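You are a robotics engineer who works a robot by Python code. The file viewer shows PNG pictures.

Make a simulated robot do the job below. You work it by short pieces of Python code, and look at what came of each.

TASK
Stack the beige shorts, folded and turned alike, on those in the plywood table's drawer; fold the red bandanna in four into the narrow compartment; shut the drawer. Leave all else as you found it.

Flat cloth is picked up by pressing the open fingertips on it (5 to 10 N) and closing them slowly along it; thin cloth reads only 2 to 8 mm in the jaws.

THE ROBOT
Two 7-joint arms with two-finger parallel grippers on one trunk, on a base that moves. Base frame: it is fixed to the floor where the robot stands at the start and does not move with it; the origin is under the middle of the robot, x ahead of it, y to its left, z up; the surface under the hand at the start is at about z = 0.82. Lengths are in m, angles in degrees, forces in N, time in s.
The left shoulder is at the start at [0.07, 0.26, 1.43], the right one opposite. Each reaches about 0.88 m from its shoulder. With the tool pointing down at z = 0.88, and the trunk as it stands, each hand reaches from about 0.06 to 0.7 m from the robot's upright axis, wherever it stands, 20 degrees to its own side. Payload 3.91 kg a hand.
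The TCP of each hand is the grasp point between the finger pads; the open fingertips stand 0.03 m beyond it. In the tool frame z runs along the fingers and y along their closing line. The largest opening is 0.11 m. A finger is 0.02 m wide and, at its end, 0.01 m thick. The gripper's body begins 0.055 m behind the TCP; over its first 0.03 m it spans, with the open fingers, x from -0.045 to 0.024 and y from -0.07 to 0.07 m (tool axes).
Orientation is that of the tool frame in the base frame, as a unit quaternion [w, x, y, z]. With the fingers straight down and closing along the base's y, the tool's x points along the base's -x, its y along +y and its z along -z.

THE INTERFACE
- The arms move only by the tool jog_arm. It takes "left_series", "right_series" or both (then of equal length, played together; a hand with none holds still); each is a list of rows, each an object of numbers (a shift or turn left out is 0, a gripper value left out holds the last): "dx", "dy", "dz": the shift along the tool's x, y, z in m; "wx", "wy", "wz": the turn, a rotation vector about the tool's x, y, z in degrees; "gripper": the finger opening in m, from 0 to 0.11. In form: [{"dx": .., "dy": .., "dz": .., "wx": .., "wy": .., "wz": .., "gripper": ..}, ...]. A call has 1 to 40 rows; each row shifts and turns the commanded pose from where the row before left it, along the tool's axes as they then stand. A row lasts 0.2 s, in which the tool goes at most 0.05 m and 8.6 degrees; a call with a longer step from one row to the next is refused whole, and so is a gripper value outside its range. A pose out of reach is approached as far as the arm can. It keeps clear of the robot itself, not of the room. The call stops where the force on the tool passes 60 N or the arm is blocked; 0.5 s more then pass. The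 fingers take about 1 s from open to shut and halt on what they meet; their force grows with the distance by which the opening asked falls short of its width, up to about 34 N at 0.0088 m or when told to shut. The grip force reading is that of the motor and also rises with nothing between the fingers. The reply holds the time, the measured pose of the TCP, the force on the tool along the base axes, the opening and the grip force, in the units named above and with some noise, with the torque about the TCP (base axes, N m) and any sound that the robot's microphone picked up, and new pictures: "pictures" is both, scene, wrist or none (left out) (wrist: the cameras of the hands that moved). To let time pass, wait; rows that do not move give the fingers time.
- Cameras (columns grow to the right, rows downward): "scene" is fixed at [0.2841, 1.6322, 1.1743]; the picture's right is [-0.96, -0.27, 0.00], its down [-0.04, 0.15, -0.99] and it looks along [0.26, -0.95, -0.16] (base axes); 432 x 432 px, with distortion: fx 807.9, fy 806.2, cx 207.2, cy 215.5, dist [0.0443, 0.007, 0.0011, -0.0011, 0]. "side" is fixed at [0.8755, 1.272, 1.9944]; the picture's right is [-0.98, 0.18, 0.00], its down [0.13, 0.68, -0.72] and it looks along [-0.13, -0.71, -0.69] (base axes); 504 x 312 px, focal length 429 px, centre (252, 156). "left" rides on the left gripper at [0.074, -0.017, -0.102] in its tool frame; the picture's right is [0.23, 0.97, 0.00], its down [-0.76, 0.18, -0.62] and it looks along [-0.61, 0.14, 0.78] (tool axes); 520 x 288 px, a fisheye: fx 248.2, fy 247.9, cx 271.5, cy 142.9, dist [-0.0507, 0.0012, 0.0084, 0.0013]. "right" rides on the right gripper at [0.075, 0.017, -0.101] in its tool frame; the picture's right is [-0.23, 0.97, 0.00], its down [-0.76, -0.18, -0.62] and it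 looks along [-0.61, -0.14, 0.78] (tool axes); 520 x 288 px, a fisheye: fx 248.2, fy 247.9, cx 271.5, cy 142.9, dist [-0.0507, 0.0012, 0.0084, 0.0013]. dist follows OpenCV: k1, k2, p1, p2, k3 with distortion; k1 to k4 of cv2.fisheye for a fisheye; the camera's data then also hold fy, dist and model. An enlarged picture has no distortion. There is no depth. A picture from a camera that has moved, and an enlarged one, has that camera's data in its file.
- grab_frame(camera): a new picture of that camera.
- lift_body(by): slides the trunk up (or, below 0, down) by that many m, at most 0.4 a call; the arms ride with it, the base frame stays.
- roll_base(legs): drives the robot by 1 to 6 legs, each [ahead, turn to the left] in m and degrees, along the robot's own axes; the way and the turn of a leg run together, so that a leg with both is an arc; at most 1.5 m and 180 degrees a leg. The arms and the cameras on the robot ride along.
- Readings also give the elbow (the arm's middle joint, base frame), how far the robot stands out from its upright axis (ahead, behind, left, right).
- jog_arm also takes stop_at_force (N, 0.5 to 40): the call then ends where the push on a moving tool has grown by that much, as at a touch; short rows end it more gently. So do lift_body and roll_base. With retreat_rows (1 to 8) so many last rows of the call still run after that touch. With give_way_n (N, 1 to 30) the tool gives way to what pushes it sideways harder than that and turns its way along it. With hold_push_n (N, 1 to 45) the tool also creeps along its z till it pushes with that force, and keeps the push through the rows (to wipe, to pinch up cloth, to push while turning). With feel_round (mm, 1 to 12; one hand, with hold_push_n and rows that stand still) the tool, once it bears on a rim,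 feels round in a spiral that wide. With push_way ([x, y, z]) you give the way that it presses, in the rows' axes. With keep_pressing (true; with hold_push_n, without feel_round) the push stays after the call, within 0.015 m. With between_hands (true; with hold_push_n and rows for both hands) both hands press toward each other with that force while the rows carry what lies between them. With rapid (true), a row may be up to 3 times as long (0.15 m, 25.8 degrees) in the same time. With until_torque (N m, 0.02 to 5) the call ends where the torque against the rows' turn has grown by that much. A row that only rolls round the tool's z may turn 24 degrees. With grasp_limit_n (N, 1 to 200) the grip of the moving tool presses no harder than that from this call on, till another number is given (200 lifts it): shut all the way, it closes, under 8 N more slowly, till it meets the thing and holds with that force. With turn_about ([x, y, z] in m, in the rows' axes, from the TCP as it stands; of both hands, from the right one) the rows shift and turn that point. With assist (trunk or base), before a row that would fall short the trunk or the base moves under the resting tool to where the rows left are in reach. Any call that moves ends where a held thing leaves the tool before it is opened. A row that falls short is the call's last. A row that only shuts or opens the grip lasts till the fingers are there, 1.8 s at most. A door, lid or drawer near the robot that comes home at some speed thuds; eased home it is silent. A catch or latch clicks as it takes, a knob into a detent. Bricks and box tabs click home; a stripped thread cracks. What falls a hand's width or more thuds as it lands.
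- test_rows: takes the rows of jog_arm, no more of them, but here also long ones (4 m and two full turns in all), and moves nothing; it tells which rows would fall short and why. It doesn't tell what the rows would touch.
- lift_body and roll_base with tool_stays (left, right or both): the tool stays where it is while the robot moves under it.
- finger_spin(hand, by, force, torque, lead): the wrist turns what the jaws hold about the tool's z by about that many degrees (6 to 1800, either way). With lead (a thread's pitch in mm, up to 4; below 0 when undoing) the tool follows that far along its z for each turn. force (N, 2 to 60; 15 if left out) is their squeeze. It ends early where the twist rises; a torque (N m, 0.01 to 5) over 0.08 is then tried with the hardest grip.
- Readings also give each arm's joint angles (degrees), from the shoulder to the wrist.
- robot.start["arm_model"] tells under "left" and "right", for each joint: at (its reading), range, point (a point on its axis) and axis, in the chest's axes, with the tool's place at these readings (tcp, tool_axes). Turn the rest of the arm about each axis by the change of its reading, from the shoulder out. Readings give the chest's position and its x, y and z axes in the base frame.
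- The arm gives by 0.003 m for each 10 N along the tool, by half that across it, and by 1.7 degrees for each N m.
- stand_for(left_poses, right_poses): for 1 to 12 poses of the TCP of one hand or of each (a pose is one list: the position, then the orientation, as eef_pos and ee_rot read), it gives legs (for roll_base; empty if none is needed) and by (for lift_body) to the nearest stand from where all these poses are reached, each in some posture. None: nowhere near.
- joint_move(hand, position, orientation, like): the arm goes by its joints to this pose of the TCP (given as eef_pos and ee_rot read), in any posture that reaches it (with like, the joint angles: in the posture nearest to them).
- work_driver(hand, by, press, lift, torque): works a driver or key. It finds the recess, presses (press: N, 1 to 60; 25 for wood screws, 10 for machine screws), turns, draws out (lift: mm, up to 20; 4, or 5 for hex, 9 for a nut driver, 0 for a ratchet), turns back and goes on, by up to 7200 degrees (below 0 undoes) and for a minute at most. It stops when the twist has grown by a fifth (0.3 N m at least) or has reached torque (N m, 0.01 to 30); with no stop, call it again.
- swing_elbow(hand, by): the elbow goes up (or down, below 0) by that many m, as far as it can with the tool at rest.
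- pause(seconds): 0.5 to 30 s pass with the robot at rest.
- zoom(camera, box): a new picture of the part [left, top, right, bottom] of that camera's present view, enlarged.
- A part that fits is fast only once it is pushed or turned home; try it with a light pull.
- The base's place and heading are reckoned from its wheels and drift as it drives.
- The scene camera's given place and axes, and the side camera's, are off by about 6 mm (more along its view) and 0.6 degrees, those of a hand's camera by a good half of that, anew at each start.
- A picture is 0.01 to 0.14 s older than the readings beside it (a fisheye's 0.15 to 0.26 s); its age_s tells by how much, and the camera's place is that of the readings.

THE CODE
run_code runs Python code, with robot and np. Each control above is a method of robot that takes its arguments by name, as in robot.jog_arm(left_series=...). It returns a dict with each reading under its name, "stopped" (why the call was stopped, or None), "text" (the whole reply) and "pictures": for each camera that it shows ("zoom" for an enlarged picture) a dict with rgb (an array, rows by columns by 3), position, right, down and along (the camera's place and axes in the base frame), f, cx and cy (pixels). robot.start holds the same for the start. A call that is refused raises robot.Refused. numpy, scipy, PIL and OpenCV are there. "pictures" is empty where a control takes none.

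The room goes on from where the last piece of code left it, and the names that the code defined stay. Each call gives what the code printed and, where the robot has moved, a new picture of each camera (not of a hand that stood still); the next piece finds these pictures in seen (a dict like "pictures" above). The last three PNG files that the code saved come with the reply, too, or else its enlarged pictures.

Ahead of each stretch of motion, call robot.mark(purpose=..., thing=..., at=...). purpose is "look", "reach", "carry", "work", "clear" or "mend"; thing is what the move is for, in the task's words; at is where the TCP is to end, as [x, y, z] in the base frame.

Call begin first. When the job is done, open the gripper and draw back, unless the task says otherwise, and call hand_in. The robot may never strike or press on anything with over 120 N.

Request:
begin()

```text
The code runs in /workdir/runs/start0.
t: 0.0
left_eef_pos: [0.564, 0.2304, 0.9848]
left_ee_rot: [0.0, 0.0, 1.0, 0.0]
left_contact_force: [0.0, 0.0, 0.0]
left_torque: [0.0, 0.0, 0.0]
left_finger_gap: 0.11
left_gripper_force: 0.0
left_joint angles: [27.3, -6.6, 11.7, 81.3, -33.7, -110.5, 24.5]
left_elbow: [0.27, 0.223, 1.109]
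right_eef_pos: [0.5013, -0.175, 0.9329]
right_ee_rot: [0.0, 0.001, 1.0, 0.0]
right_contact_force: [0.0, 0.0, 0.0]
right_torque: [0.0, 0.0, 0.0]
right_finger_gap: 0.11
right_gripper_force: 0.0
right_joint angles: [15.3, -3.6, -9.0, 89.1, -4.3, -104.8, 13.9]
right_elbow: [0.199, -0.231, 1.074]
trunk travel left (down, up): [-0.94, 0.0]
robot x, y, heading: [0.0, 0.0005, -0.1]
stands out: [0.62, 0.28, 0.32, 0.32]
chest position: [0.0002, -0.0, 1.4299]
chest axes: [[1.0, 0.0, -0.0002], [0.0, 1.0, 0.0], [0.0002, 0.0, 1.0]]
at 0 s; pictures: scene, right, left, side
```

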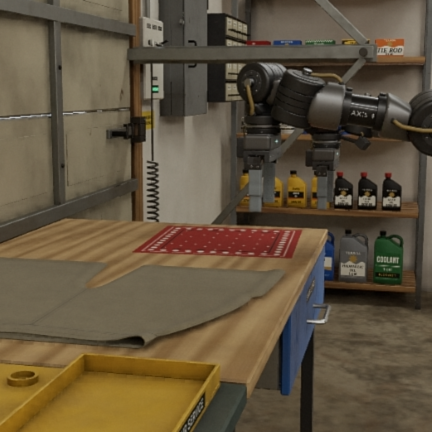

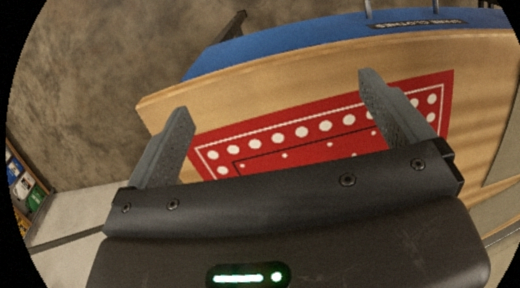

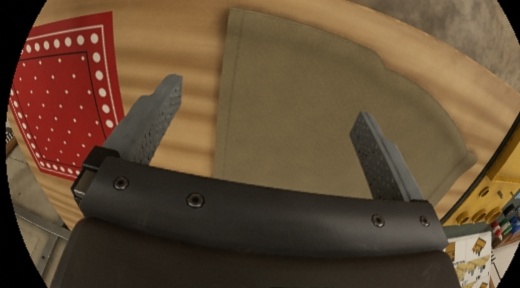

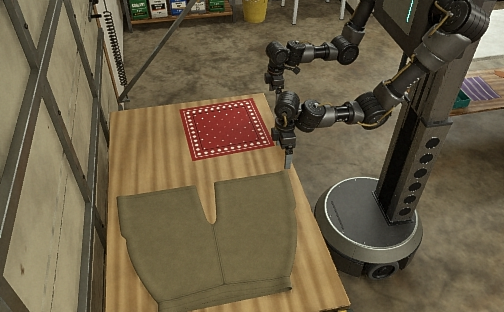

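```python
import json, os
print(robot.start.keys())
for k,v in robot.start.items():
    if k not in ('pictures','text'): print(k, v)
for k,v in robot.start['pictures'].items():
    print(k,{a:(b if a!='rgb' else b.shape) for a,b in v.items()})
from PIL import Image
def save(p,name,s=1):
    im=Image.fromarray(np.asarray(p['rgb'] if isinstance(p,dict) else p).astype(np.uint8))
    if s!=1: im=im.resize((int(im.width*s),int(im.height*s)),Image.LANCZOS)
    im.save(name)
z1=robot.zoom(camera='side',box=[100,160,320,312]); 
z2=robot.zoom(camera='side',box=[160,80,310,180]); 
z3=robot.zoom(camera='scene',box=[230,220,380,410]);
for z in (z1,z2,z3): print({a:(b if a!='rgb' else b.shape) for a,b in z['pictures']['zoom'].items()})
```

```text
dict_keys(['stopped', 'text', 't', 'left_eef_pos', 'left_ee_rot', 'left_contact_force', 'left_torque', 'left_finger_gap', 'left_gripper_force', 'left_joint angles', 'left_elbow', 'right_eef_pos', 'right_ee_rot', 'right_contact_force', 'right_torque', 'right_finger_gap', 'right_gripper_force', 'right_joint angles', 'right_elbow', 'trunk travel left (down, up)', 'robot x, y, heading', 'stands out', 'chest position', 'chest axes', 'pictures', 'arm_model'])
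stopped None
t 0.0
left_eef_pos [0.564, 0.2304, 0.9848]
left_ee_rot [0.0, 0.0, 1.0, 0.0]
left_contact_force [0.0, 0.0, 0.0]
left_torque [0.0, 0.0, 0.0]
left_finger_gap 0.11
left_gripper_force 0.0
left_joint angles [27.3, -6.6, 11.7, 81.3, -33.7, -110.5, 24.5]
left_elbow [0.27, 0.223, 1.109]
right_eef_pos [0.5013, -0.175, 0.9329]
right_ee_rot [0.0, 0.001, 1.0, 0.0]
right_contact_force [0.0, 0.0, 0.0]
right_torque [0.0, 0.0, 0.0]
right_finger_gap 0.11
right_gripper_force 0.0
right_joint angles [15.3, -3.6, -9.0, 89.1, -4.3, -104.8, 13.9]
right_elbow [0.199, -0.231, 1.074]
trunk travel left (down, up) [-0.94, 0.0]
robot x, y, heading [0.0, 0.0005, -0.1]
stands out [0.62, 0.28, 0.32, 0.32]
chest position [0.0002, -0.0, 1.4299]
chest axes [[1.0, 0.0, -0.0002], [0.0, 1.0, 0.0], [0.0002, 0.0, 1.0]]
arm_model {'left': {'at': [27.34, -6.63, 11.68, 81.33, -33.65, -110.47, 24.47], 'range': [[-66.0, 170.0], [-23.0, 147.0], [-147.0, 147.0], [2.0, 144.0], [-84.0, 84.0], [-115.0, 115.0], [-172.0, 172.0]], 'point': [[0.0698, 0.1878, 0.0001], [0.0698, 0.2601, 0.0001], [0.1216, 0.247, -0.1001], [0.2697, 0.2227, -0.3205], [0.4976, 0.2603, -0.282], [0.5637, 0.2303, -0.2549], [0.5637, 0.2303, -0.3099]], 'axis': [[0.0, -1.0, 0.0], [0.8883, 0.0, 0.4593], [-0.4563, 0.1154, 0.8823], [0.128, -0.9727, 0.1934], [-0.3182, 0.1444, 0.9369], [-0.414, -0.9103, -0.0003], [0.0001, -0.0004, 1.0]], 'slides': [False, False, False, False, False, False, False], 'tcp': [0.5637, 0.2303, -0.4449], 'tool_axes': [[-1.0, -0.0002, 0.0001], [-0.0002, 1.0, 0.0004], [-0.0001, 0.0004, -1.0]]}, 'right': {'at': [15.29, -3.64, -9.01, 89.09, -4.3, -104.76, 13.87], 'range': [[-66.0, 170.0], [-23.0, 147.0], [-147.0, 147.0], [2.0, 144.0], [-84.0, 84.0], [-115.0, 115.0], [-172.0, 172.0]], 'point': [[0.0698, -0.1878, 0.0001], [0.0698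, -0.2602, 0.0001], [0.0997, -0.253, -0.1092], [0.1989, -0.2313, -0.3558], [0.428, -0.1929, -0.3266], [0.5008, -0.175, -0.3068], [0.5008, -0.175, -0.3618]], 'axis': [[0.0, -1.0, 0.0], [-0.9645, 0.0, -0.2639], [0.2634, 0.0634, -0.9626], [0.1676, -0.9857, -0.0191], [0.2483, 0.061, -0.9668], [0.2387, -0.9711, 0.0001], [0.0008, 0.0001, -1.0]], 'slides': [False, False, False, False, False, False, False], 'tcp': [0.501, -0.175, -0.4968], 'tool_axes': [[-1.0, 0.001, -0.0008], [0.001, 1.0, 0.0001], [0.0008, 0.0001, -1.0]]}}
scene {'position': array([0.2841, 1.6322, 1.1743]), 'right': array([-0.964 , -0.2658,  0.    ]), 'down': array([-0.0424,  0.1538, -0.9872]), 'along': array([ 0.2624, -0.9517, -0.1595]), 'f': 807.9, 'cx': 207.2, 'cy': 215.5, 'fy': 806.2, 'dist': array([ 0.0443,  0.007 ,  0.0011, -0.0011,  0.    ]), 'model': 'radial', 'age_s': 0.109, 'rgb': (432, 432, 3)}
right {'position': array([ 0.4263, -0.1563,  1.0336]), 'right': array([2.285e-01, 9.735e-01, 5.000e-04]), 'down': array([ 0.7612, -0.179 ,  0.6233]), 'along': array([ 0.607, -0.142, -0.782]), 'f': 248.2, 'cx': 271.5, 'cy': 142.9, 'fy': 247.9, 'dist': array([-0.0507,  0.0012,  0.0084,  0.0013]), 'model': 'fisheye', 'age_s': 0.185, 'rgb': (288, 520, 3)}
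left {'position': array([0.4907, 0.2128, 1.0857]), 'right': array([-0.227 ,  0.9739,  0.0011]), 'down': array([0.7619, 0.1769, 0.623 ]), 'along': array([ 0.6066,  0.1422, -0.7823]), 'f': 248.2, 'cx': 271.5, 'cy': 142.9, 'fy': 247.9, 'dist': array([-0.0507,  0.0012,  0.0084,  0.0013]), 'model': 'fisheye', 'age_s': 0.193, 'rgb': (288, 520, 3)}
side {'position': array([0.8755, 1.272 , 1.9944]), 'right': array([-0.9832,  0.1825,  0.    ]), 'down': array([ 0.1267,  0.6826, -0.7198]), 'along': array([-0.1313, -0.7077, -0.6942]), 'f': 428.6, 'cx': 252.0, 'cy': 156.0, 'age_s': 0.12, 'rgb': (312, 504, 3)}
{'position': array([0.8755, 1.272 , 1.9944]), 'right': array([-0.9832,  0.1825,  0.    ]), 'down': array([ 0.1267,  0.6826, -0.7198]), 'along': array([-0.1313, -0.7077, -0.6942]), 'f': 879.8, 'cx': 338.2, 'cy': -8.2, 'age_s': 0.12, 'rgb': (312, 504, 3)}
{'position': array([0.8755, 1.272 , 1.9944]), 'right': array([-0.9832,  0.1825,  0.    ]), 'down': array([ 0.1267,  0.6826, -0.7198]), 'along': array([-0.1313, -0.7077, -0.6942]), 'f': 1337.3, 'cx': 305.0, 'cy': 237.1, 'age_s': 0.12, 'rgb': (312, 504, 3)}
{'position': array([0.2841, 1.6322, 1.1743]), 'right': array([-0.964 , -0.2658,  0.    ]), 'down': array([-0.0424,  0.1538, -0.9872]), 'along': array([ 0.2624, -0.9517, -0.1595]), 'f': 1838.9, 'cx': -6.4, 'cy': -10.3, 'age_s': 0.109, 'rgb': (432, 432, 3)}
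at 0 s; pictures: 002_zoom.png, 003_zoom.png, 004_zoom.png
```

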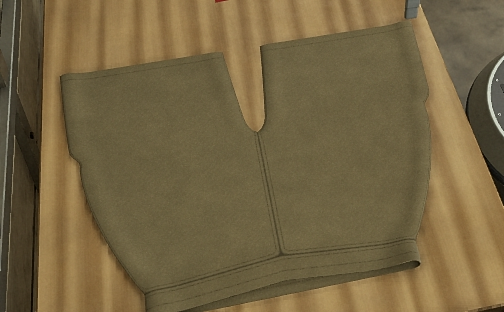

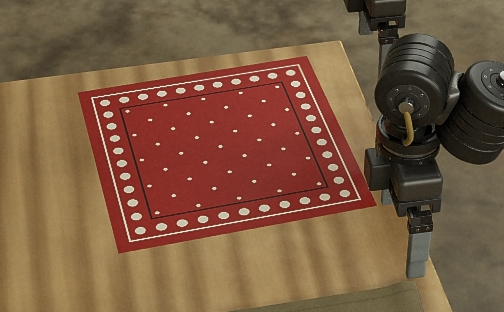

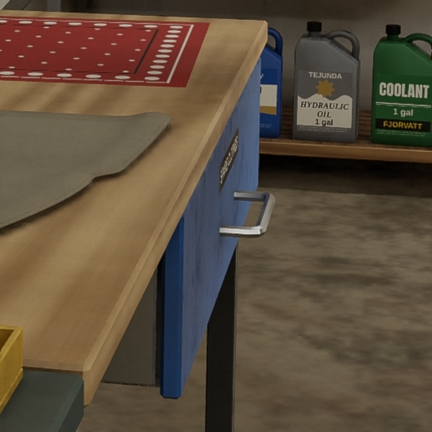

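```python
import cv2
from scipy.spatial.transform import Rotation as Rot
np.set_printoptions(precision=4,suppress=True)
def Kof(p): return np.array([[p['f'],0,p['cx']],[0,p.get('fy',p['f']),p['cy']],[0,0,1.]])
def Rof(p): return np.array([p['right'],p['down'],p['along']],float)
def ray(p,u,v):
    K=Kof(p); pt=np.array([[[u,v]]],float); m=p.get('model')
    if m=='fisheye': n=cv2.fisheye.undistortPoints(pt,K,np.array(p['dist'],float))[0,0]
    elif m=='radial': n=cv2.undistortPoints(pt,K,np.array(p['dist'],float))[0,0]
    else: n=np.array([(u-p['cx'])/p['f'],(v-p['cy'])/p['f']])
    d=Rof(p).T@np.array([n[0],n[1],1.]); return d/np.linalg.norm(d)
def onz(p,u,v,z=0.82):
    d=ray(p,u,v); o=np.array(p['position']); return o+d*(z-o[2])/d[2]
def onx(p,u,v,x):
    d=ray(p,u,v); o=np.array(p['position']); return o+d*(x-o[0])/d[0]
def proj(p,P):
    P=np.atleast_2d(np.array(P,float)); C=(P-np.array(p['position']))@Rof(p).T
    m=p.get('model'); K=Kof(p)
    if m=='fisheye':
        r=np.hypot(C[:,0],C[:,1])+1e-12; th=np.arctan2(r,C[:,2]); k=p['dist']
        td=th*(1+k[0]*th**2+k[1]*th**4+k[2]*th**6+k[3]*th**8)
        return np.c_[K[0,0]*td*C[:,0]/r+K[0,2],K[1,1]*td*C[:,1]/r+K[1,2]]
    if m=='radial':
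        return cv2.projectPoints(C,np.zeros(3),np.zeros(3),K,np.array(p['dist'],float))[0][:,0]
    return np.c_[K[0,0]*C[:,0]/C[:,2]+K[0,2],K[1,1]*C[:,1]/C[:,2]+K[1,2]]
def tri(*obs):
    A=np.zeros((3,3)); b=np.zeros(3); L=[]
    for p,u,v in obs:
        d=ray(p,u,v); o=np.array(p['position']); M=np.eye(3)-np.outer(d,d); A+=M; b+=M@o; L.append((M,o))
    X=np.linalg.solve(A,b); return X,[round(float(np.linalg.norm(M@(X-o))),4) for M,o in L]
def ortho(p,x0,x1,y0,y1,z=0.82,res=0.001,grid=0.05,name=None):
    # image: up=+x, left=+y
    xs=np.arange(x1,x0,-res); ys=np.arange(y1,y0,-res)
    Y,X=np.meshgrid(ys,xs); P=np.c_[X.ravel(),Y.ravel(),np.full(X.size,z)]
    uv=proj(p,P).astype(np.float32)
    im=cv2.remap(np.asarray(p['rgb']).astype(np.uint8),uv[:,0].reshape(X.shape),uv[:,1].reshape(X.shape),cv2.INTER_CUBIC)
    im=np.ascontiguousarray(im)
    if grid:
        ov=im.copy()
        for gx in np.arange(np.ceil(x0/grid)*grid,x1,grid):
            r=int(round((x1-gx)/res)); cv2.line(ov,(0,r),(im.shape[1],r),(0,255,255),1)
        for gy in np.arange(np.ceil(y0/grid)*grid,y1,grid):
            c=int(round((y1-gy)/res)); cv2.line(ov,(c,0),(c,im.shape[0]),(0,255,255),1)
        im=cv2.addWeighted(im,0.75,ov,0.25,0)
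        for gx in np.arange(np.ceil(x0/grid)*grid,x1,grid):
            r=int(round((x1-gx)/res)); cv2.putText(im,'%.2f'%gx,(0,r-2),0,0.38,(255,255,0),1)
        for gy in np.arange(np.ceil(y0/grid)*grid,y1,grid):
            c=int(round((y1-gy)/res)); cv2.putText(im,'%.2f'%gy,(c+1,10),0,0.35,(255,255,0),1)
    if name: Image.fromarray(im).save(name)
    return im
S0=robot.start['pictures']
Z1,Z2,Z3=[z['pictures']['zoom'] for z in (z1,z2,z3)]
ortho(S0['side'],0.3,1.2,-0.45,0.85,name='o_side.png',res=0.00125)
ortho(S0['left'],0.3,1.0,-0.45,0.85,name='o_left.png',res=0.00125)
ortho(S0['right'],0.3,1.0,-0.45,0.85,name='o_right.png',res=0.00125)
for n,uv in dict(a=(78,93),b=(307,55),c=(376,206),d=(118,253),tc=(341,41)).items(): print(n,onz(Z2,*uv))
for n,uv in dict(a=(60,75),b=(223,52),c=(260,45),d=(411,21),e=(258,132),f=(420,265),g=(145,300),h=(429,100),i=(71,158)).items(): print(n,onz(Z1,*uv))
```

```text
a [ 0.9173 -0.2749  0.82  ]
b [ 0.58   -0.3046  0.82  ]
c [0.5523 0.0345 0.82  ]
d [0.8884 0.0603 0.82  ]
tc [ 0.5237 -0.3298  0.82  ]
a [1.1707 0.1922 0.82  ]
b [0.8851 0.1901 0.82  ]
c [0.8178 0.1853 0.82  ]
d [0.5346 0.1763 0.82  ]
e [0.8443 0.3783 0.82  ]
f [0.6408 0.6593 0.82  ]
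g [1.0356 0.6408 0.82  ]
h [0.5496 0.3644 0.82  ]
i [1.146  0.3749 0.82  ]
at 0 s; pictures: o_side.png, o_left.png, o_right.png
```

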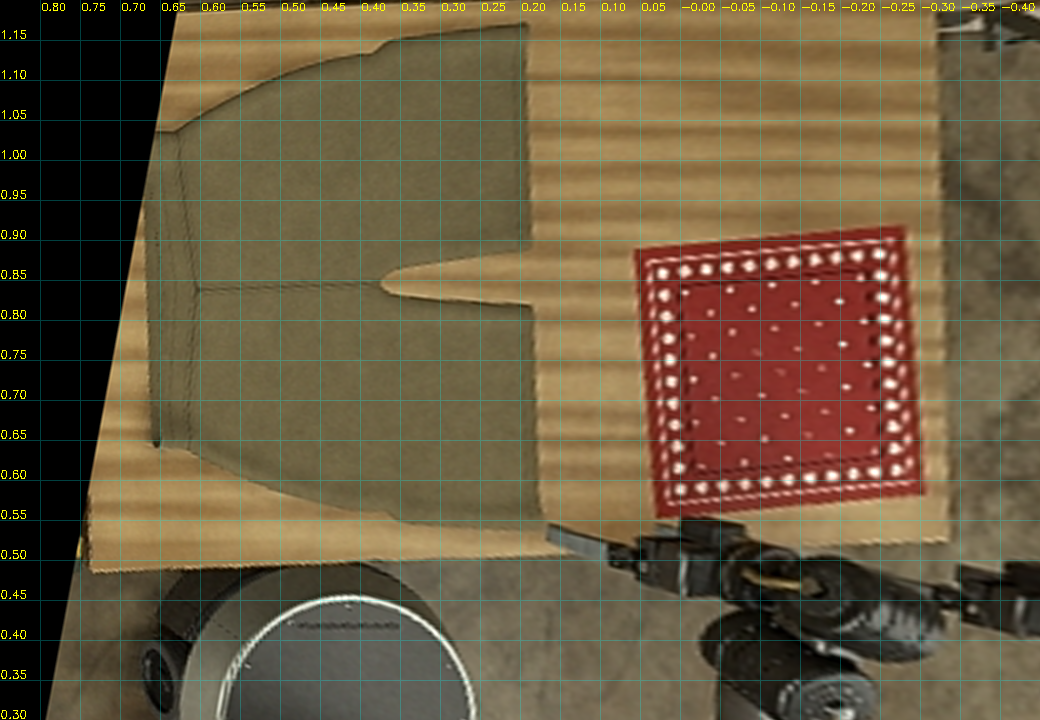

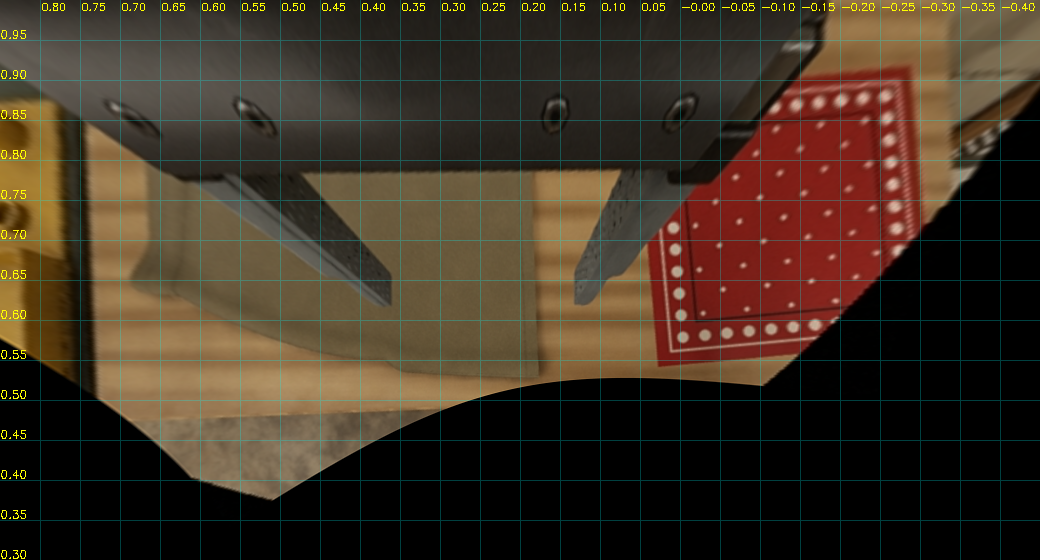

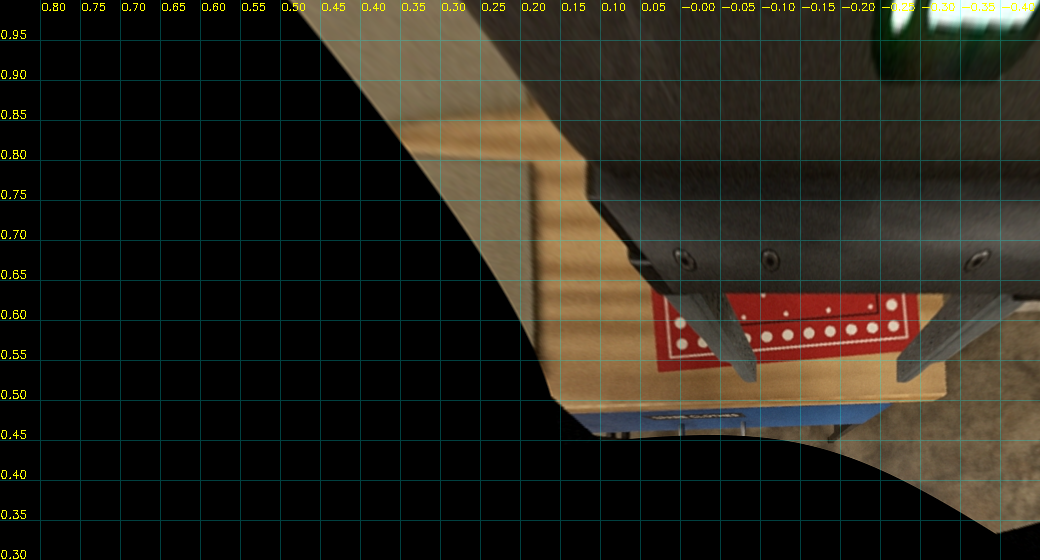

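```python
za=robot.zoom(camera='scene',box=[275,262,345,337])['pictures']['zoom']
zb=robot.zoom(camera='right',box=[330,0,500,70])['pictures']['zoom']
zc=robot.zoom(camera='scene',box=[0,220,300,400])['pictures']['zoom']
save(za,'a.png',2); save(zb,'b.png',2); save(zc,'c.png',2)
```

```text
at 0 s; pictures: a.png, b.png, c.png
```

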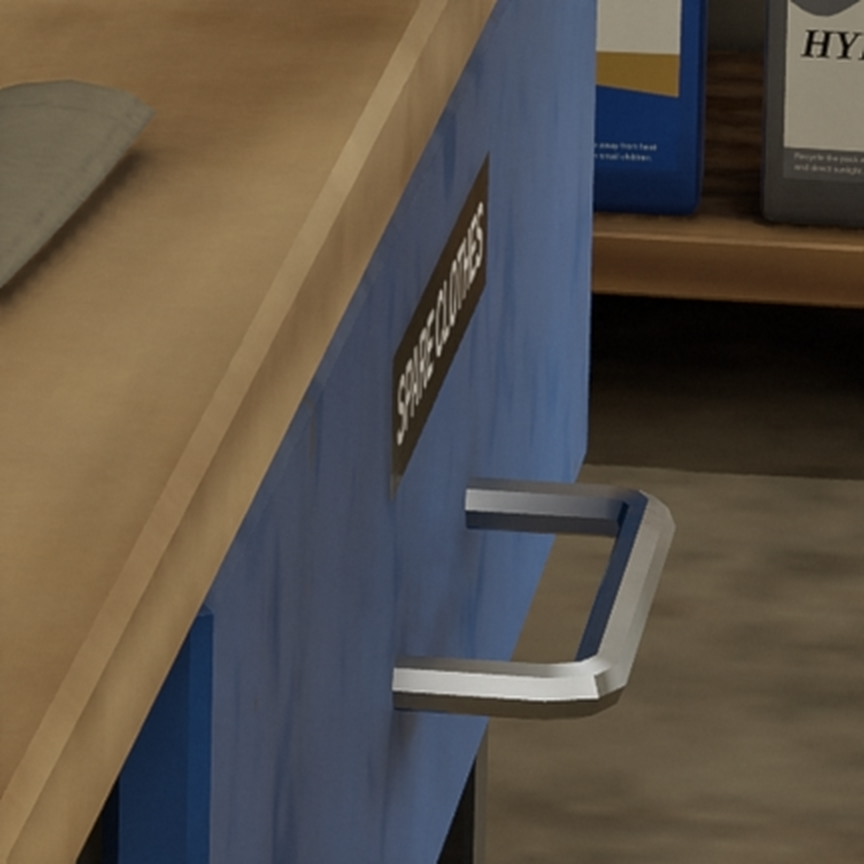

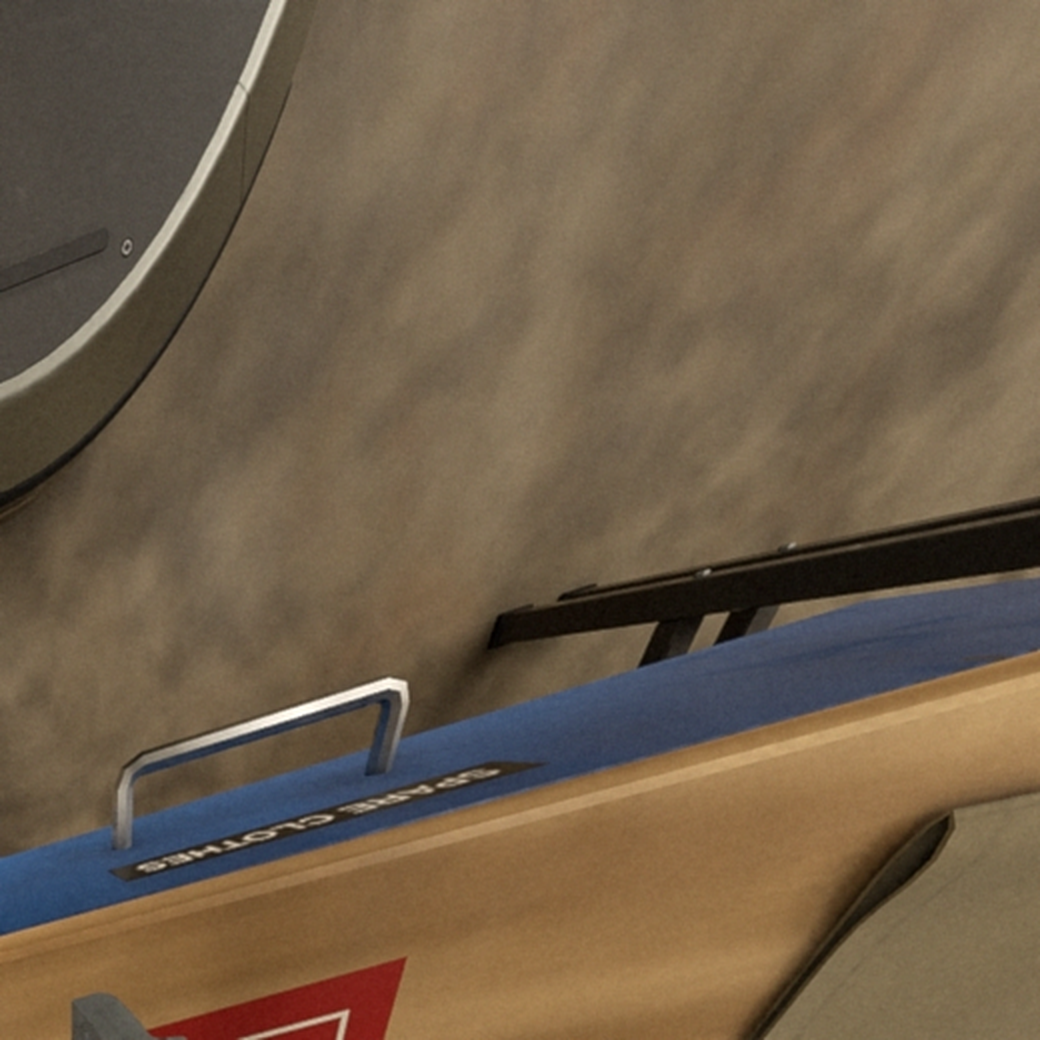

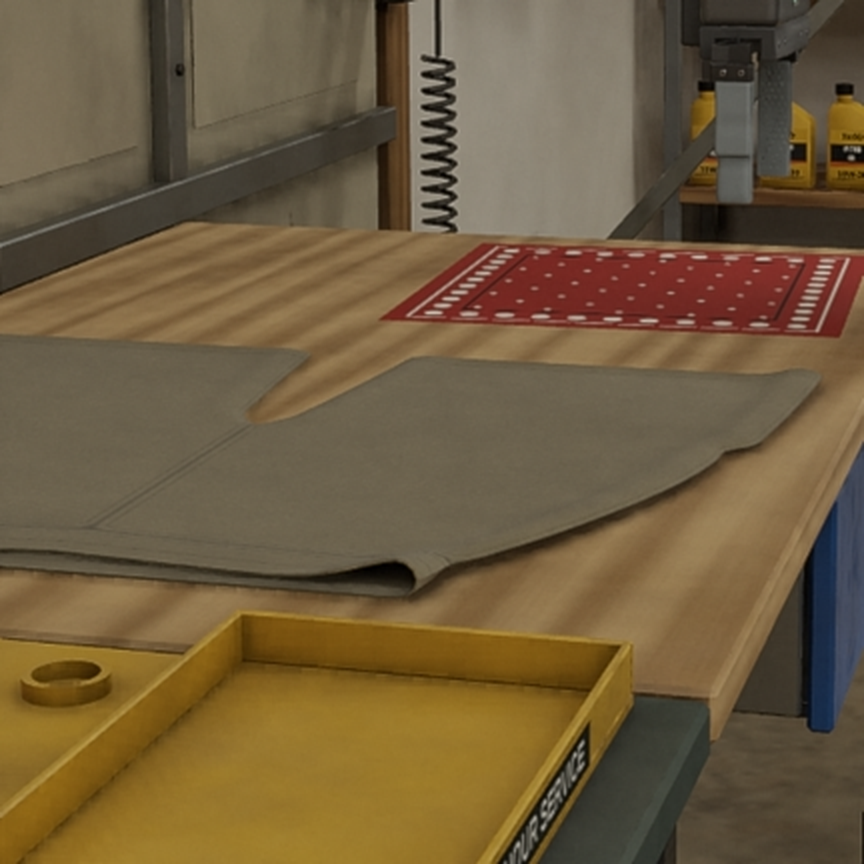

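```python
print({a:(b if a!='rgb' else b.shape) for a,b in zb.items()})
h=lambda p,u,v:(p,u/2,v/2)
print('post right', tri(h(za,466,508),h(zb,122,848)))
print('post left', tri(h(za,394,688),h(zb,377,773)))
print('corner right', tri(h(za,648,518),h(zb,129,768)))
print('corner left', tri(h(za,602,686),h(zb,394,692)))
print('band c', tri(h(zc,840,337),h(zb,406,958)), tri(h(zc,840,337),(Z2,376,206)),tri(h(zb,406,958),(Z2,376,206)))
print('band d', tri(h(zc,381,319),(Z2,118,253)))
print('band a', tri(h(zc,481,243),(Z2,78,93)))
print(onz(zb,203,479), onz(zc,420,168.5), onz(zc,190.5,159.5),onz(zc,240.5,121.5))
print('drawer front near top/bottom', onx(Z3,183,217,0.495), onx(Z3,180,397,0.495), 'far', onx(Z3,259,180,0.515))
print('table corner', tri((Z3,268,21),(Z2,341,41)))
```

```text
{'position': array([ 0.4263, -0.1563,  1.0336]), 'right': array([0.2285, 0.9735, 0.0005]), 'down': array([ 0.7612, -0.179 ,  0.6233]), 'along': array([ 0.607, -0.142, -0.782]), 'f': 274.4, 'cx': -68.6, 'cy': 588.3, 'age_s': 0.185, 'rgb': (520, 520, 3)}
post right (array([ 0.5051, -0.0356,  0.7079]), [0.0056, 0.0056])
post left (array([0.5008, 0.0821, 0.7077]), [0.0057, 0.0057])
corner right (array([ 0.4713, -0.0349,  0.7092]), [0.0056, 0.0056])
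corner left (array([0.4677, 0.077 , 0.7102]), [0.0035, 0.0035])
band c (array([0.5416, 0.0296, 0.8223]), [0.0059, 0.0059]) (array([0.5494, 0.0358, 0.8243]), [0.0041, 0.0041]) (array([0.5453, 0.032 , 0.8145]), [0.0063, 0.0063])
band d (array([0.8848, 0.0606, 0.8237]), [0.0043, 0.0043])
band a (array([ 0.9152, -0.2723,  0.8237]), [0.0024, 0.0024])
[0.5362 0.0289 0.82  ] [0.5507 0.006  0.82  ] [0.8906 0.034  0.82  ] [ 0.9218 -0.2989  0.82  ]
drawer front near top/bottom [0.495  0.3496 0.7982] [0.495  0.3494 0.6607] far [ 0.515  -0.2598  0.6661]
table corner (array([ 0.5209, -0.3294,  0.8226]), [0.0036, 0.0036])
at 0 s; pictures: none, as the robot has not moved
```

```python
zd=robot.zoom(camera='side',box=[250,0,504,312])['pictures']['zoom']
save(zd,'a.png',2)
print({a:(b if a!='rgb' else b.shape) for a,b in zd.items()})
im=np.ascontiguousarray(np.asarray(Image.fromarray(zd['rgb']).resize((zd['rgb'].shape[1]*2,zd['rgb'].shape[0]*2),Image.LANCZOS)))
im=im.copy()
for x,c in ((0,(255,0,0)),(-0.1,(0,255,0)),(0.1,(0,255,255))):
    for z in np.arange(0,1.5,0.1):
        u,v=proj(zd,[x,0.0,z])[0]*2
        cv2.circle(im,(int(u),int(v)),2,c,-1)
for a in np.arange(0,6.28,0.1):
    u,v=proj(zd,[0.28*np.cos(a),0.28*np.sin(a),0.2])[0]*2; cv2.circle(im,(int(u),int(v)),1,(255,255,0),-1)
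Image.fromarray(im).save('b.png')
import inspect
print([m for m in dir(robot) if not m.startswith('_')])
```

```text
{'position': array([0.8755, 1.272 , 1.9944]), 'right': array([-0.9832,  0.1825,  0.    ]), 'down': array([ 0.1267,  0.6826, -0.7198]), 'along': array([-0.1313, -0.7077, -0.6942]), 'f': 428.6, 'cx': 252.0, 'cy': 156.0, 'age_s': 0.12, 'rgb': (312, 504, 3)}
['Refused', 'start']
at 0 s; pictures: a.png, b.png
```

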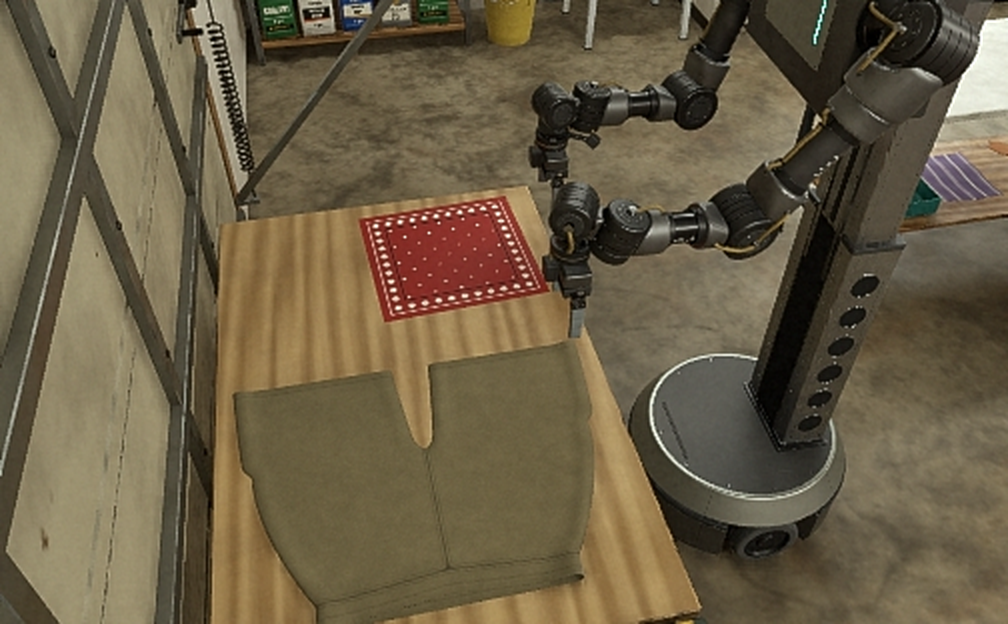

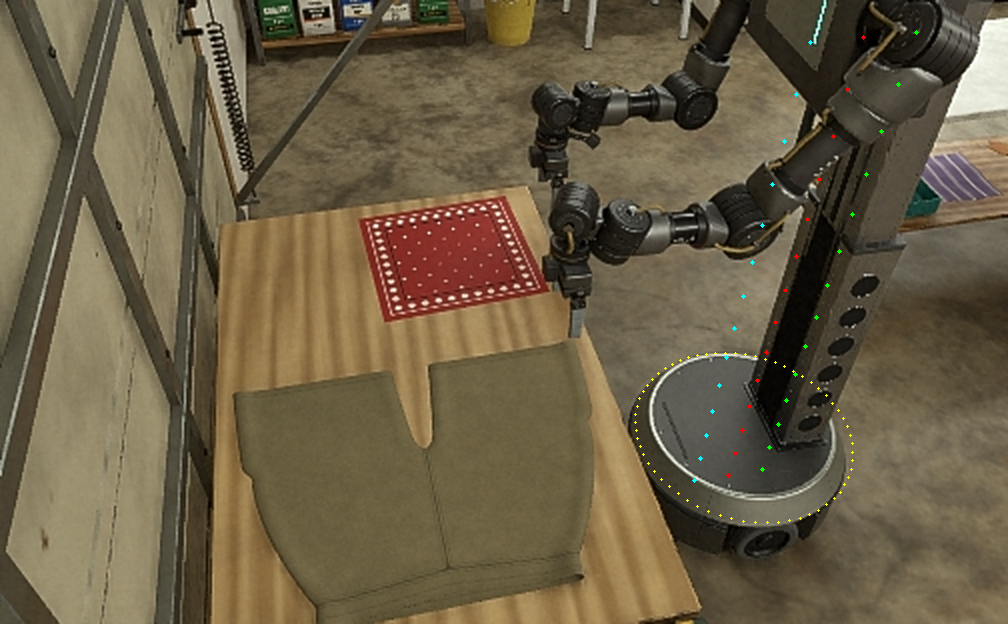

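```python
from scipy.interpolate import PchipInterpolator, CubicSpline
from scipy.spatial.transform import Slerp, RotationSpline
ST={'r':robot.start}
def q2R(q): return Rot.from_quat([q[1],q[2],q[3],q[0]])
def R2q(R): x,y,z,w=R.as_quat(); return [float(w),float(x),float(y),float(z)]
def pose(hand): r=ST['r']; return np.array(r[hand+'_eef_pos'],float), q2R(r[hand+'_ee_rot'])
def frame(zdir,ydir):
    z=np.array(zdir,float); z/=np.linalg.norm(z); y=np.array(ydir,float); y=y-z*(y@z); y/=np.linalg.norm(y)
    return Rot.from_matrix(np.c_[np.cross(y,z),y,z])
DOWN=q2R([0,0,1,0])
def RZ(a): return Rot.from_euler('z',a,degrees=True)
def RY(a): return Rot.from_euler('y',a,degrees=True)
def RX(a): return Rot.from_euler('x',a,degrees=True)
def to_rows(p0,R0,Ps,Rs,Gs=None):
    rows=[]; p,R=np.array(p0,float),R0
    for i,(P,Q) in enumerate(zip(Ps,Rs)):
        d=R.inv().apply(np.array(P)-p); w=(R.inv()*Q).as_rotvec(degrees=True)
        row=dict(zip(('dx','dy','dz','wx','wy','wz'),[round(float(v),5) for v in (*d,*w)]))
        if Gs is not None and Gs[i] is not None: row['gripper']=round(float(np.clip(Gs[i],0,0.11)),4)
        rows.append(row); p,R=np.array(P,float),Q
    return rows
def dense(p0,R0,wps,g0=None,M=400):
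    # smooth curve through waypoints (pos,Rot[,grip]); returns dense samples
    P=[np.array(p0,float)]+[np.array(w[0],float) for w in wps]; Q=[R0]+[w[1] for w in wps]
    G=[g0]
    for w in wps: G.append(w[2] if len(w)>2 and w[2] is not None else G[-1])
    t=[0]
    for i in range(1,len(P)): t.append(t[-1]+max(np.linalg.norm(P[i]-P[i-1])/0.05,(Q[i-1].inv()*Q[i]).magnitude()*57.3/8.6,1e-3))
    t=np.array(t); s=np.linspace(0,t[-1],M)
    Pd=PchipInterpolator(t,np.array(P))(s); Qd=Slerp(t,Rot.concatenate(Q))(np.clip(s,0,t[-1]))
    Gd=np.interp(s,t,G) if (g0 is not None and any(len(w)>2 and w[2] is not None for w in wps)) else None
    return Pd,Qd,Gd
def cost(Pd,Qd,v,w):
    c=np.maximum(np.linalg.norm(np.diff(Pd,axis=0),axis=1)/v,(Qd[:-1].inv()*Qd[1:]).magnitude()*57.3/w)+1e-7
    return np.r_[0,np.cumsum(c)]
def ease(n):
    w=np.ones(n)
    if n>=5: w[0]=0.5; w[-1]=0.35; w[-2]=0.75
    elif n>=3: w[-1]=0.6
    return np.cumsum(w)/w.sum()
def plan(left=None,right=None,v=0.04,w=7.5,n=None,start=None):
    D={}
    for hand,wps in (('left',left),('right',right)):
        if wps is None: continue
        p0,R0=start[hand] if start and hand in start else pose(hand)
        D[hand]=(p0,R0)+dense(p0,R0,wps,ST['r'][hand+'_finger_gap'])
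    C={h:cost(d[2],d[3],v,w) for h,d in D.items()}
    tot=max(c[-1] for c in C.values())
    if n is None:
        n=max(1,int(np.ceil(tot)))
        while np.diff(np.r_[0,ease(n)]).max()*tot>1.0001: n+=1
    out={}
    for h,(p0,R0,Pd,Qd,Gd) in D.items():
        idx=np.interp(ease(n)*C[h][-1],C[h],np.arange(len(Pd)))
        Ps=np.array([np.interp(idx,np.arange(len(Pd)),Pd[:,k]) for k in range(3)]).T
        Rs=Slerp(np.arange(len(Pd)),Qd)(idx)
        Gs=None if Gd is None else np.interp(idx,np.arange(len(Pd)),Gd)
        out[h+'_series']=to_rows(p0,R0,Ps,Rs,Gs)
    return out
def show(r):
    print('t',r['t'],'stopped',r['stopped'],'| base',r['robot x, y, heading'],'chest z',r['chest position'][2])
    for h in ('left','right'):
        print(' ',h,r[h+'_eef_pos'],r[h+'_ee_rot'],'F',r[h+'_contact_force'],'gap',r[h+'_finger_gap'],'gf',r[h+'_gripper_force'],'elb',r[h+'_elbow'],'q',r[h+'_joint angles'])
    known=('t:','left_','right_','trunk travel','robot x','stands out','chest')
    for l in r['text'].split('\n'):
        if not l.startswith(known): print('  >',l)
def do(fn,quiet=False,**k):
    r=getattr(robot,fn)(**k); ST['r']=r
    if not quiet: show(r)
    return r
def test(rows):
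    r=robot.test_rows(**rows); print(r['text']); return r
TA=2.0 # table yaw
HB=np.array([0.468,0.022,0.709]); ax=RZ(TA).apply([1,0,0])
for sgn in (1,-1):
  for a,b in ((50,0),(50,25),(55,35)):
    Rg=RZ(TA)*frame([np.sin(np.radians(a)),0,-np.cos(np.radians(a))],sgn*np.array([np.cos(np.radians(a)),0,np.sin(np.radians(a))]))
    Rg=Rg*RY(b*sgn)
    zt=Rg.apply([0,0,1]); p0,R0=pose('right')
    Ps=[HB-zt*0.08,HB]+[HB-ax*d for d in (0.1,0.2,0.25,0.3,0.35,0.4)]
    print(sgn,a,b,zt); test({'right_series':to_rows(p0,R0,Ps,[Rg]*len(Ps))})
```

```text
1 50 0 [ 0.7656  0.0267 -0.6428]
right hand would fall short: row 1, 2, 3, 4, 5, 6, 7, 8 (row 1: the arm would meet the robot's body; short by 0.046 m and 16.0 degrees; no clear posture reaches the last pose from here; it does with the base -0.3 m ahead and 0.0 to the left and the trunk moved by -0.15; with assist the robot looks for a place from which the rows are in reach)
1 50 25 [ 0.6791  0.4466 -0.5826]
right hand would fall short: row 1, 2, 3, 4, 5, 6, 7, 8 (row 1: the arm would meet the robot's body; short by 0.212 m and 75.0 degrees; no clear posture reaches the last pose from here; it does with the base -0.2 m ahead and 0.0 to the left; it does with the tool turned by [6.0, 19.0, 22.0] degrees about the base axes; with assist the robot looks for a place from which the rows are in reach)
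1 55 35 [ 0.6506  0.5966 -0.4698]
right hand would fall short: row 1, 2, 3, 4, 5, 6, 7, 8 (row 1: the arm would meet the robot's body; short by 0.217 m and 77.0 degrees; no clear posture reaches the last pose from here; it does with the base -0.1 m ahead and 0.0 to the left and the trunk moved by -0.15; it does with the tool turned by [1.0, 9.0, 12.0] degrees about the base axes; with assist the robot looks for a place from which the rows are in reach)
-1 50 0 [ 0.7656  0.0267 -0.6428]
right hand would fall short: row 2, 3, 4, 5, 6, 7, 8 (row 2: the arm would meet the robot's body; short by 0.046 m and 0.0 degrees; no clear posture reaches the last pose from here; it does with the base -0.1 m ahead and 0.0 to the left and the trunk moved by -0.15; it does with the tool turned by [-1.0, 30.0, 0.0] degrees about the base axes; with assist the robot looks for a place from which the rows are in reach)
-1 50 25 [ 0.6791  0.4466 -0.5826]
right hand would fall short: row 2, 3, 7, 8 (row 2: the arm would meet the robot's body; short by 0.018 m and 0.0 degrees; no clear posture reaches the last pose from here; it does with the base -0.1 m ahead and 0.0 to the left; it does with the tool turned by [-11.0, 27.0, 8.0] degrees about the base axes; with assist the robot looks for a place from which the rows are in reach)
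-1 55 35 [ 0.6506  0.5966 -0.4698]
right hand would fall short: row 2, 3, 8 (row 2: the arm would meet the robot's body; short by 0.033 m and 0.0 degrees; no clear posture reaches the last pose from here; it does with the base -0.1 m ahead and 0.0 to the left and the trunk moved by -0.15; it does with the tool turned by [1.0, 9.0, 12.0] degrees about the base axes; with assist the robot looks for a place from which the rows are in reach)
at 0 s; pictures: scene, side
```

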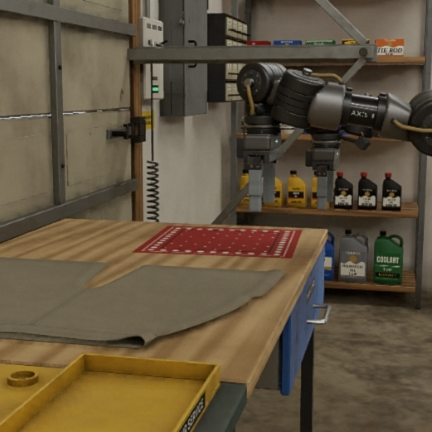

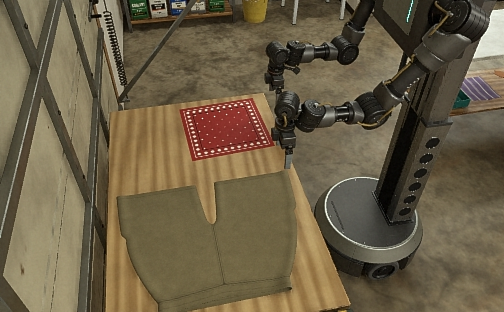

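```python
from scipy.optimize import least_squares
AM=robot.start['arm_model']
def rodr(a,t):
    K=np.array([[0,-a[2],a[1]],[a[2],0,-a[0]],[-a[1],a[0],0]]); return np.eye(3)+np.sin(t)*K+(1-np.cos(t))*K@K
_A={h:(np.array(m['at']),np.array(m['point']),np.array([np.array(a)/np.linalg.norm(a) for a in m['axis']]),np.array(m['tcp']),np.array(m['tool_axes']).T,np.array(m['range'])) for h,m in AM.items()}
def fk(h,q):
    at,pt,axs,tcp,TAx,_=_A[h]; R=np.eye(3); t=np.zeros(3); J=[]; Z=[]
    for i in range(7):
        J.append(R@pt[i]+t); Z.append(R@axs[i])
        Ri=rodr(axs[i],np.radians(q[i]-at[i])); ti=pt[i]-Ri@pt[i]
        t=R@ti+t; R=R@Ri
    return R@tcp+t,R@TAx,np.array(J),np.array(Z)
def ik(h,P,Rm,stand,q0=None,margin=3,it=80):
    # stand=(x,y,heading,chest z)
    B=RZ(stand[2]).as_matrix(); Pc=B.T@(np.array(P)-np.array([stand[0],stand[1],stand[3]])); Rc=B.T@Rm.as_matrix()
    rg=_A[h][5]; lo,hi=rg[:,0]+margin,rg[:,1]-margin
    q=np.clip(np.array(_A[h][0] if q0 is None else q0,float),lo,hi)
    for k in range(it):
        p,R,J,Z=fk(h,q); e=np.r_[Pc-p,0.3*Rot.from_matrix(Rc@R.T).as_rotvec()]
        if np.linalg.norm(e)<2e-4: break
        Jm=np.r_[np.cross(Z,p-J).T,0.3*Z.T]
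        free=np.ones(7,bool)
        for _ in range(3):
            Jf=Jm*free; dq=np.degrees(Jf.T@np.linalg.solve(Jf@Jf.T+4e-4*np.eye(6),e))
            bad=((q<=lo+1e-6)&(dq<0))|((q>=hi-1e-6)&(dq>0))
            if not bad.any(): break
            free&=~bad
        dq*=min(1,20/ (np.abs(dq).max()+1e-9)); q=np.clip(q+dq,lo,hi)
    p,R,J,Z=fk(h,q)
    Jw=(B@J.T).T+np.array([stand[0],stand[1],stand[3]])
    return q,np.linalg.norm(Pc-p),np.degrees(Rot.from_matrix(Rc@R.T).magnitude()),Jw
for h_ in ('left','right'):
    print(h_, np.linalg.norm(_A[h_][1][3]-_A[h_][1][1]), np.linalg.norm(_A[h_][1][5]-_A[h_][1][3]))
# max forward reach at table height for tool tilts
for cz in (1.43,1.33,1.23,1.13):
    out=[]
    for tilt in (0,15,30,45):
        best=None;q=None
        for x in np.arange(0.45,1.0,0.01):
            q,e,a,J=ik('left',[x,0.26,0.85],RY(-tilt)*DOWN,(0,0,0,cz),q)
            if e<0.001 and a<0.5: best=(round(x,2),round(J[3][2],2))
        out.append(best)
    print(cz,out)
def Rh(a,b,sgn): return RZ(TA)*frame([np.sin(np.radians(a)),0,-np.cos(np.radians(a))],sgn*np.array([np.cos(np.radians(a)),0,np.sin(np.radians(a))]))*RY(b*sgn)
for hand,sgn,bs in (('right',-1,1),('right',1,1),('left',1,-1),('left',-1,-1)):
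  for a,b in ((45,0),(45,20),(45,30)):
    Rg=Rh(a,b*bs,sgn); poses=[list(HB-ax*d)+R2q(Rg) for d in (0,0.12,0.24,0.36)]
    r=robot.stand_for(**{hand+'_poses':poses}); print(hand,sgn,a,b,r['text'])
```

```text
left 0.37966186271470564 0.3013256046206495
right 0.37969307341588415 0.31098922810927077
1.43 [(np.float64(0.64), np.float64(1.22)), (np.float64(0.68), np.float64(1.2)), (np.float64(0.71), np.float64(1.18)), (np.float64(0.73), np.float64(1.17))]
1.33 [(np.float64(0.69), np.float64(1.14)), (np.float64(0.74), np.float64(1.15)), (np.float64(0.78), np.float64(1.16)), (np.float64(0.8), np.float64(1.12))]
1.23 [(np.float64(0.73), np.float64(1.09)), (np.float64(0.78), np.float64(1.1)), (np.float64(0.82), np.float64(1.11)), (np.float64(0.85), np.float64(1.1))]
1.13 [(np.float64(0.75), np.float64(1.04)), (np.float64(0.8), np.float64(1.04)), (np.float64(0.84), np.float64(1.02)), (np.float64(0.88), np.float64(1.05))]
right -1 45 0 legs: [[0.0, -90.0], [-0.15, 0.0], [0.0, 90.0]]
by: -0.1
right -1 45 20 legs: []
by: -0.2
right -1 45 30 legs: [[0.0, -90.0], [-0.075, 0.0], [0.0, 90.0]]
by: -0.2
right 1 45 0 legs: [[0.0, -90.0], [-0.15, 0.0], [0.0, 90.0]]
by: -0.1
right 1 45 20 legs: []
by: -0.2
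right 1 45 30 legs: [[0.0, -90.0], [-0.075, 0.0], [0.0, 90.0]]
by: -0.2
left 1 45 0 legs: [[0.0, -63.4], [0.1677, 0.0], [0.0, 63.4]]
by: -0.1
left 1 45 20 legs: [[0.0, -90.0], [0.075, 0.0], [0.0, 90.0]]
by: -0.2
left 1 45 30 legs: [[0.0, -90.0], [0.075, 0.0], [0.0, 90.0]]
by: -0.2
left -1 45 0 legs: [[0.0, -63.4], [0.1677, 0.0], [0.0, 63.4]]
by: -0.1
left -1 45 20 legs: [[0.0, -90.0], [0.075, 0.0], [0.0, 90.0]]
by: -0.2
left -1 45 30 legs: [[0.0, -90.0], [0.075, 0.0], [0.0, 90.0]]
by: -0.2
at 0 s; pictures: scene, side
```

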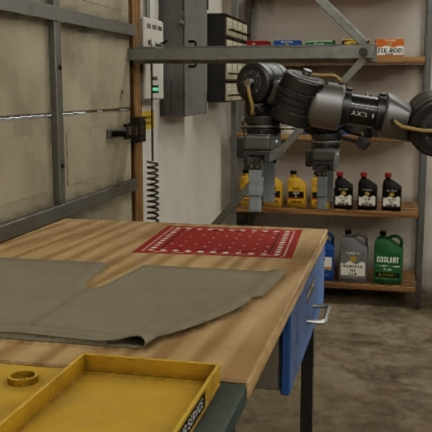

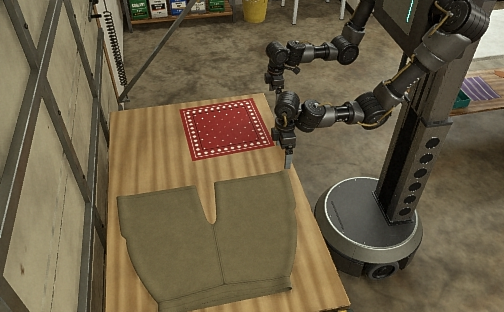

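```python
print('drawer LL', onx(zb,870/2,603/2,0.492), tri(h(zb,870,603),(Z3,180,397)))
print('leg foot', onz(zb,497/2,615/2,0), onz(zb,490/2,648/2,0))
ze=robot.zoom(camera='right',box=[130,0,330,130])['pictures']['zoom']
zf=robot.zoom(camera='left',box=[380,60,520,288])['pictures']['zoom']
zg=robot.zoom(camera='right',box=[420,0,520,120])['pictures']['zoom']
save(ze,'a.png',2); save(zf,'b.png',2); save(zg,'c.png',2)
```

```text
drawer LL [0.492  0.3652 0.6257] (array([0.4928, 0.3324, 0.6529]), [0.0051, 0.0051])
leg foot [0.4934 0.693  0.    ] [0.5273 0.6987 0.    ]
at 0 s; pictures: a.png, b.png, c.png
```

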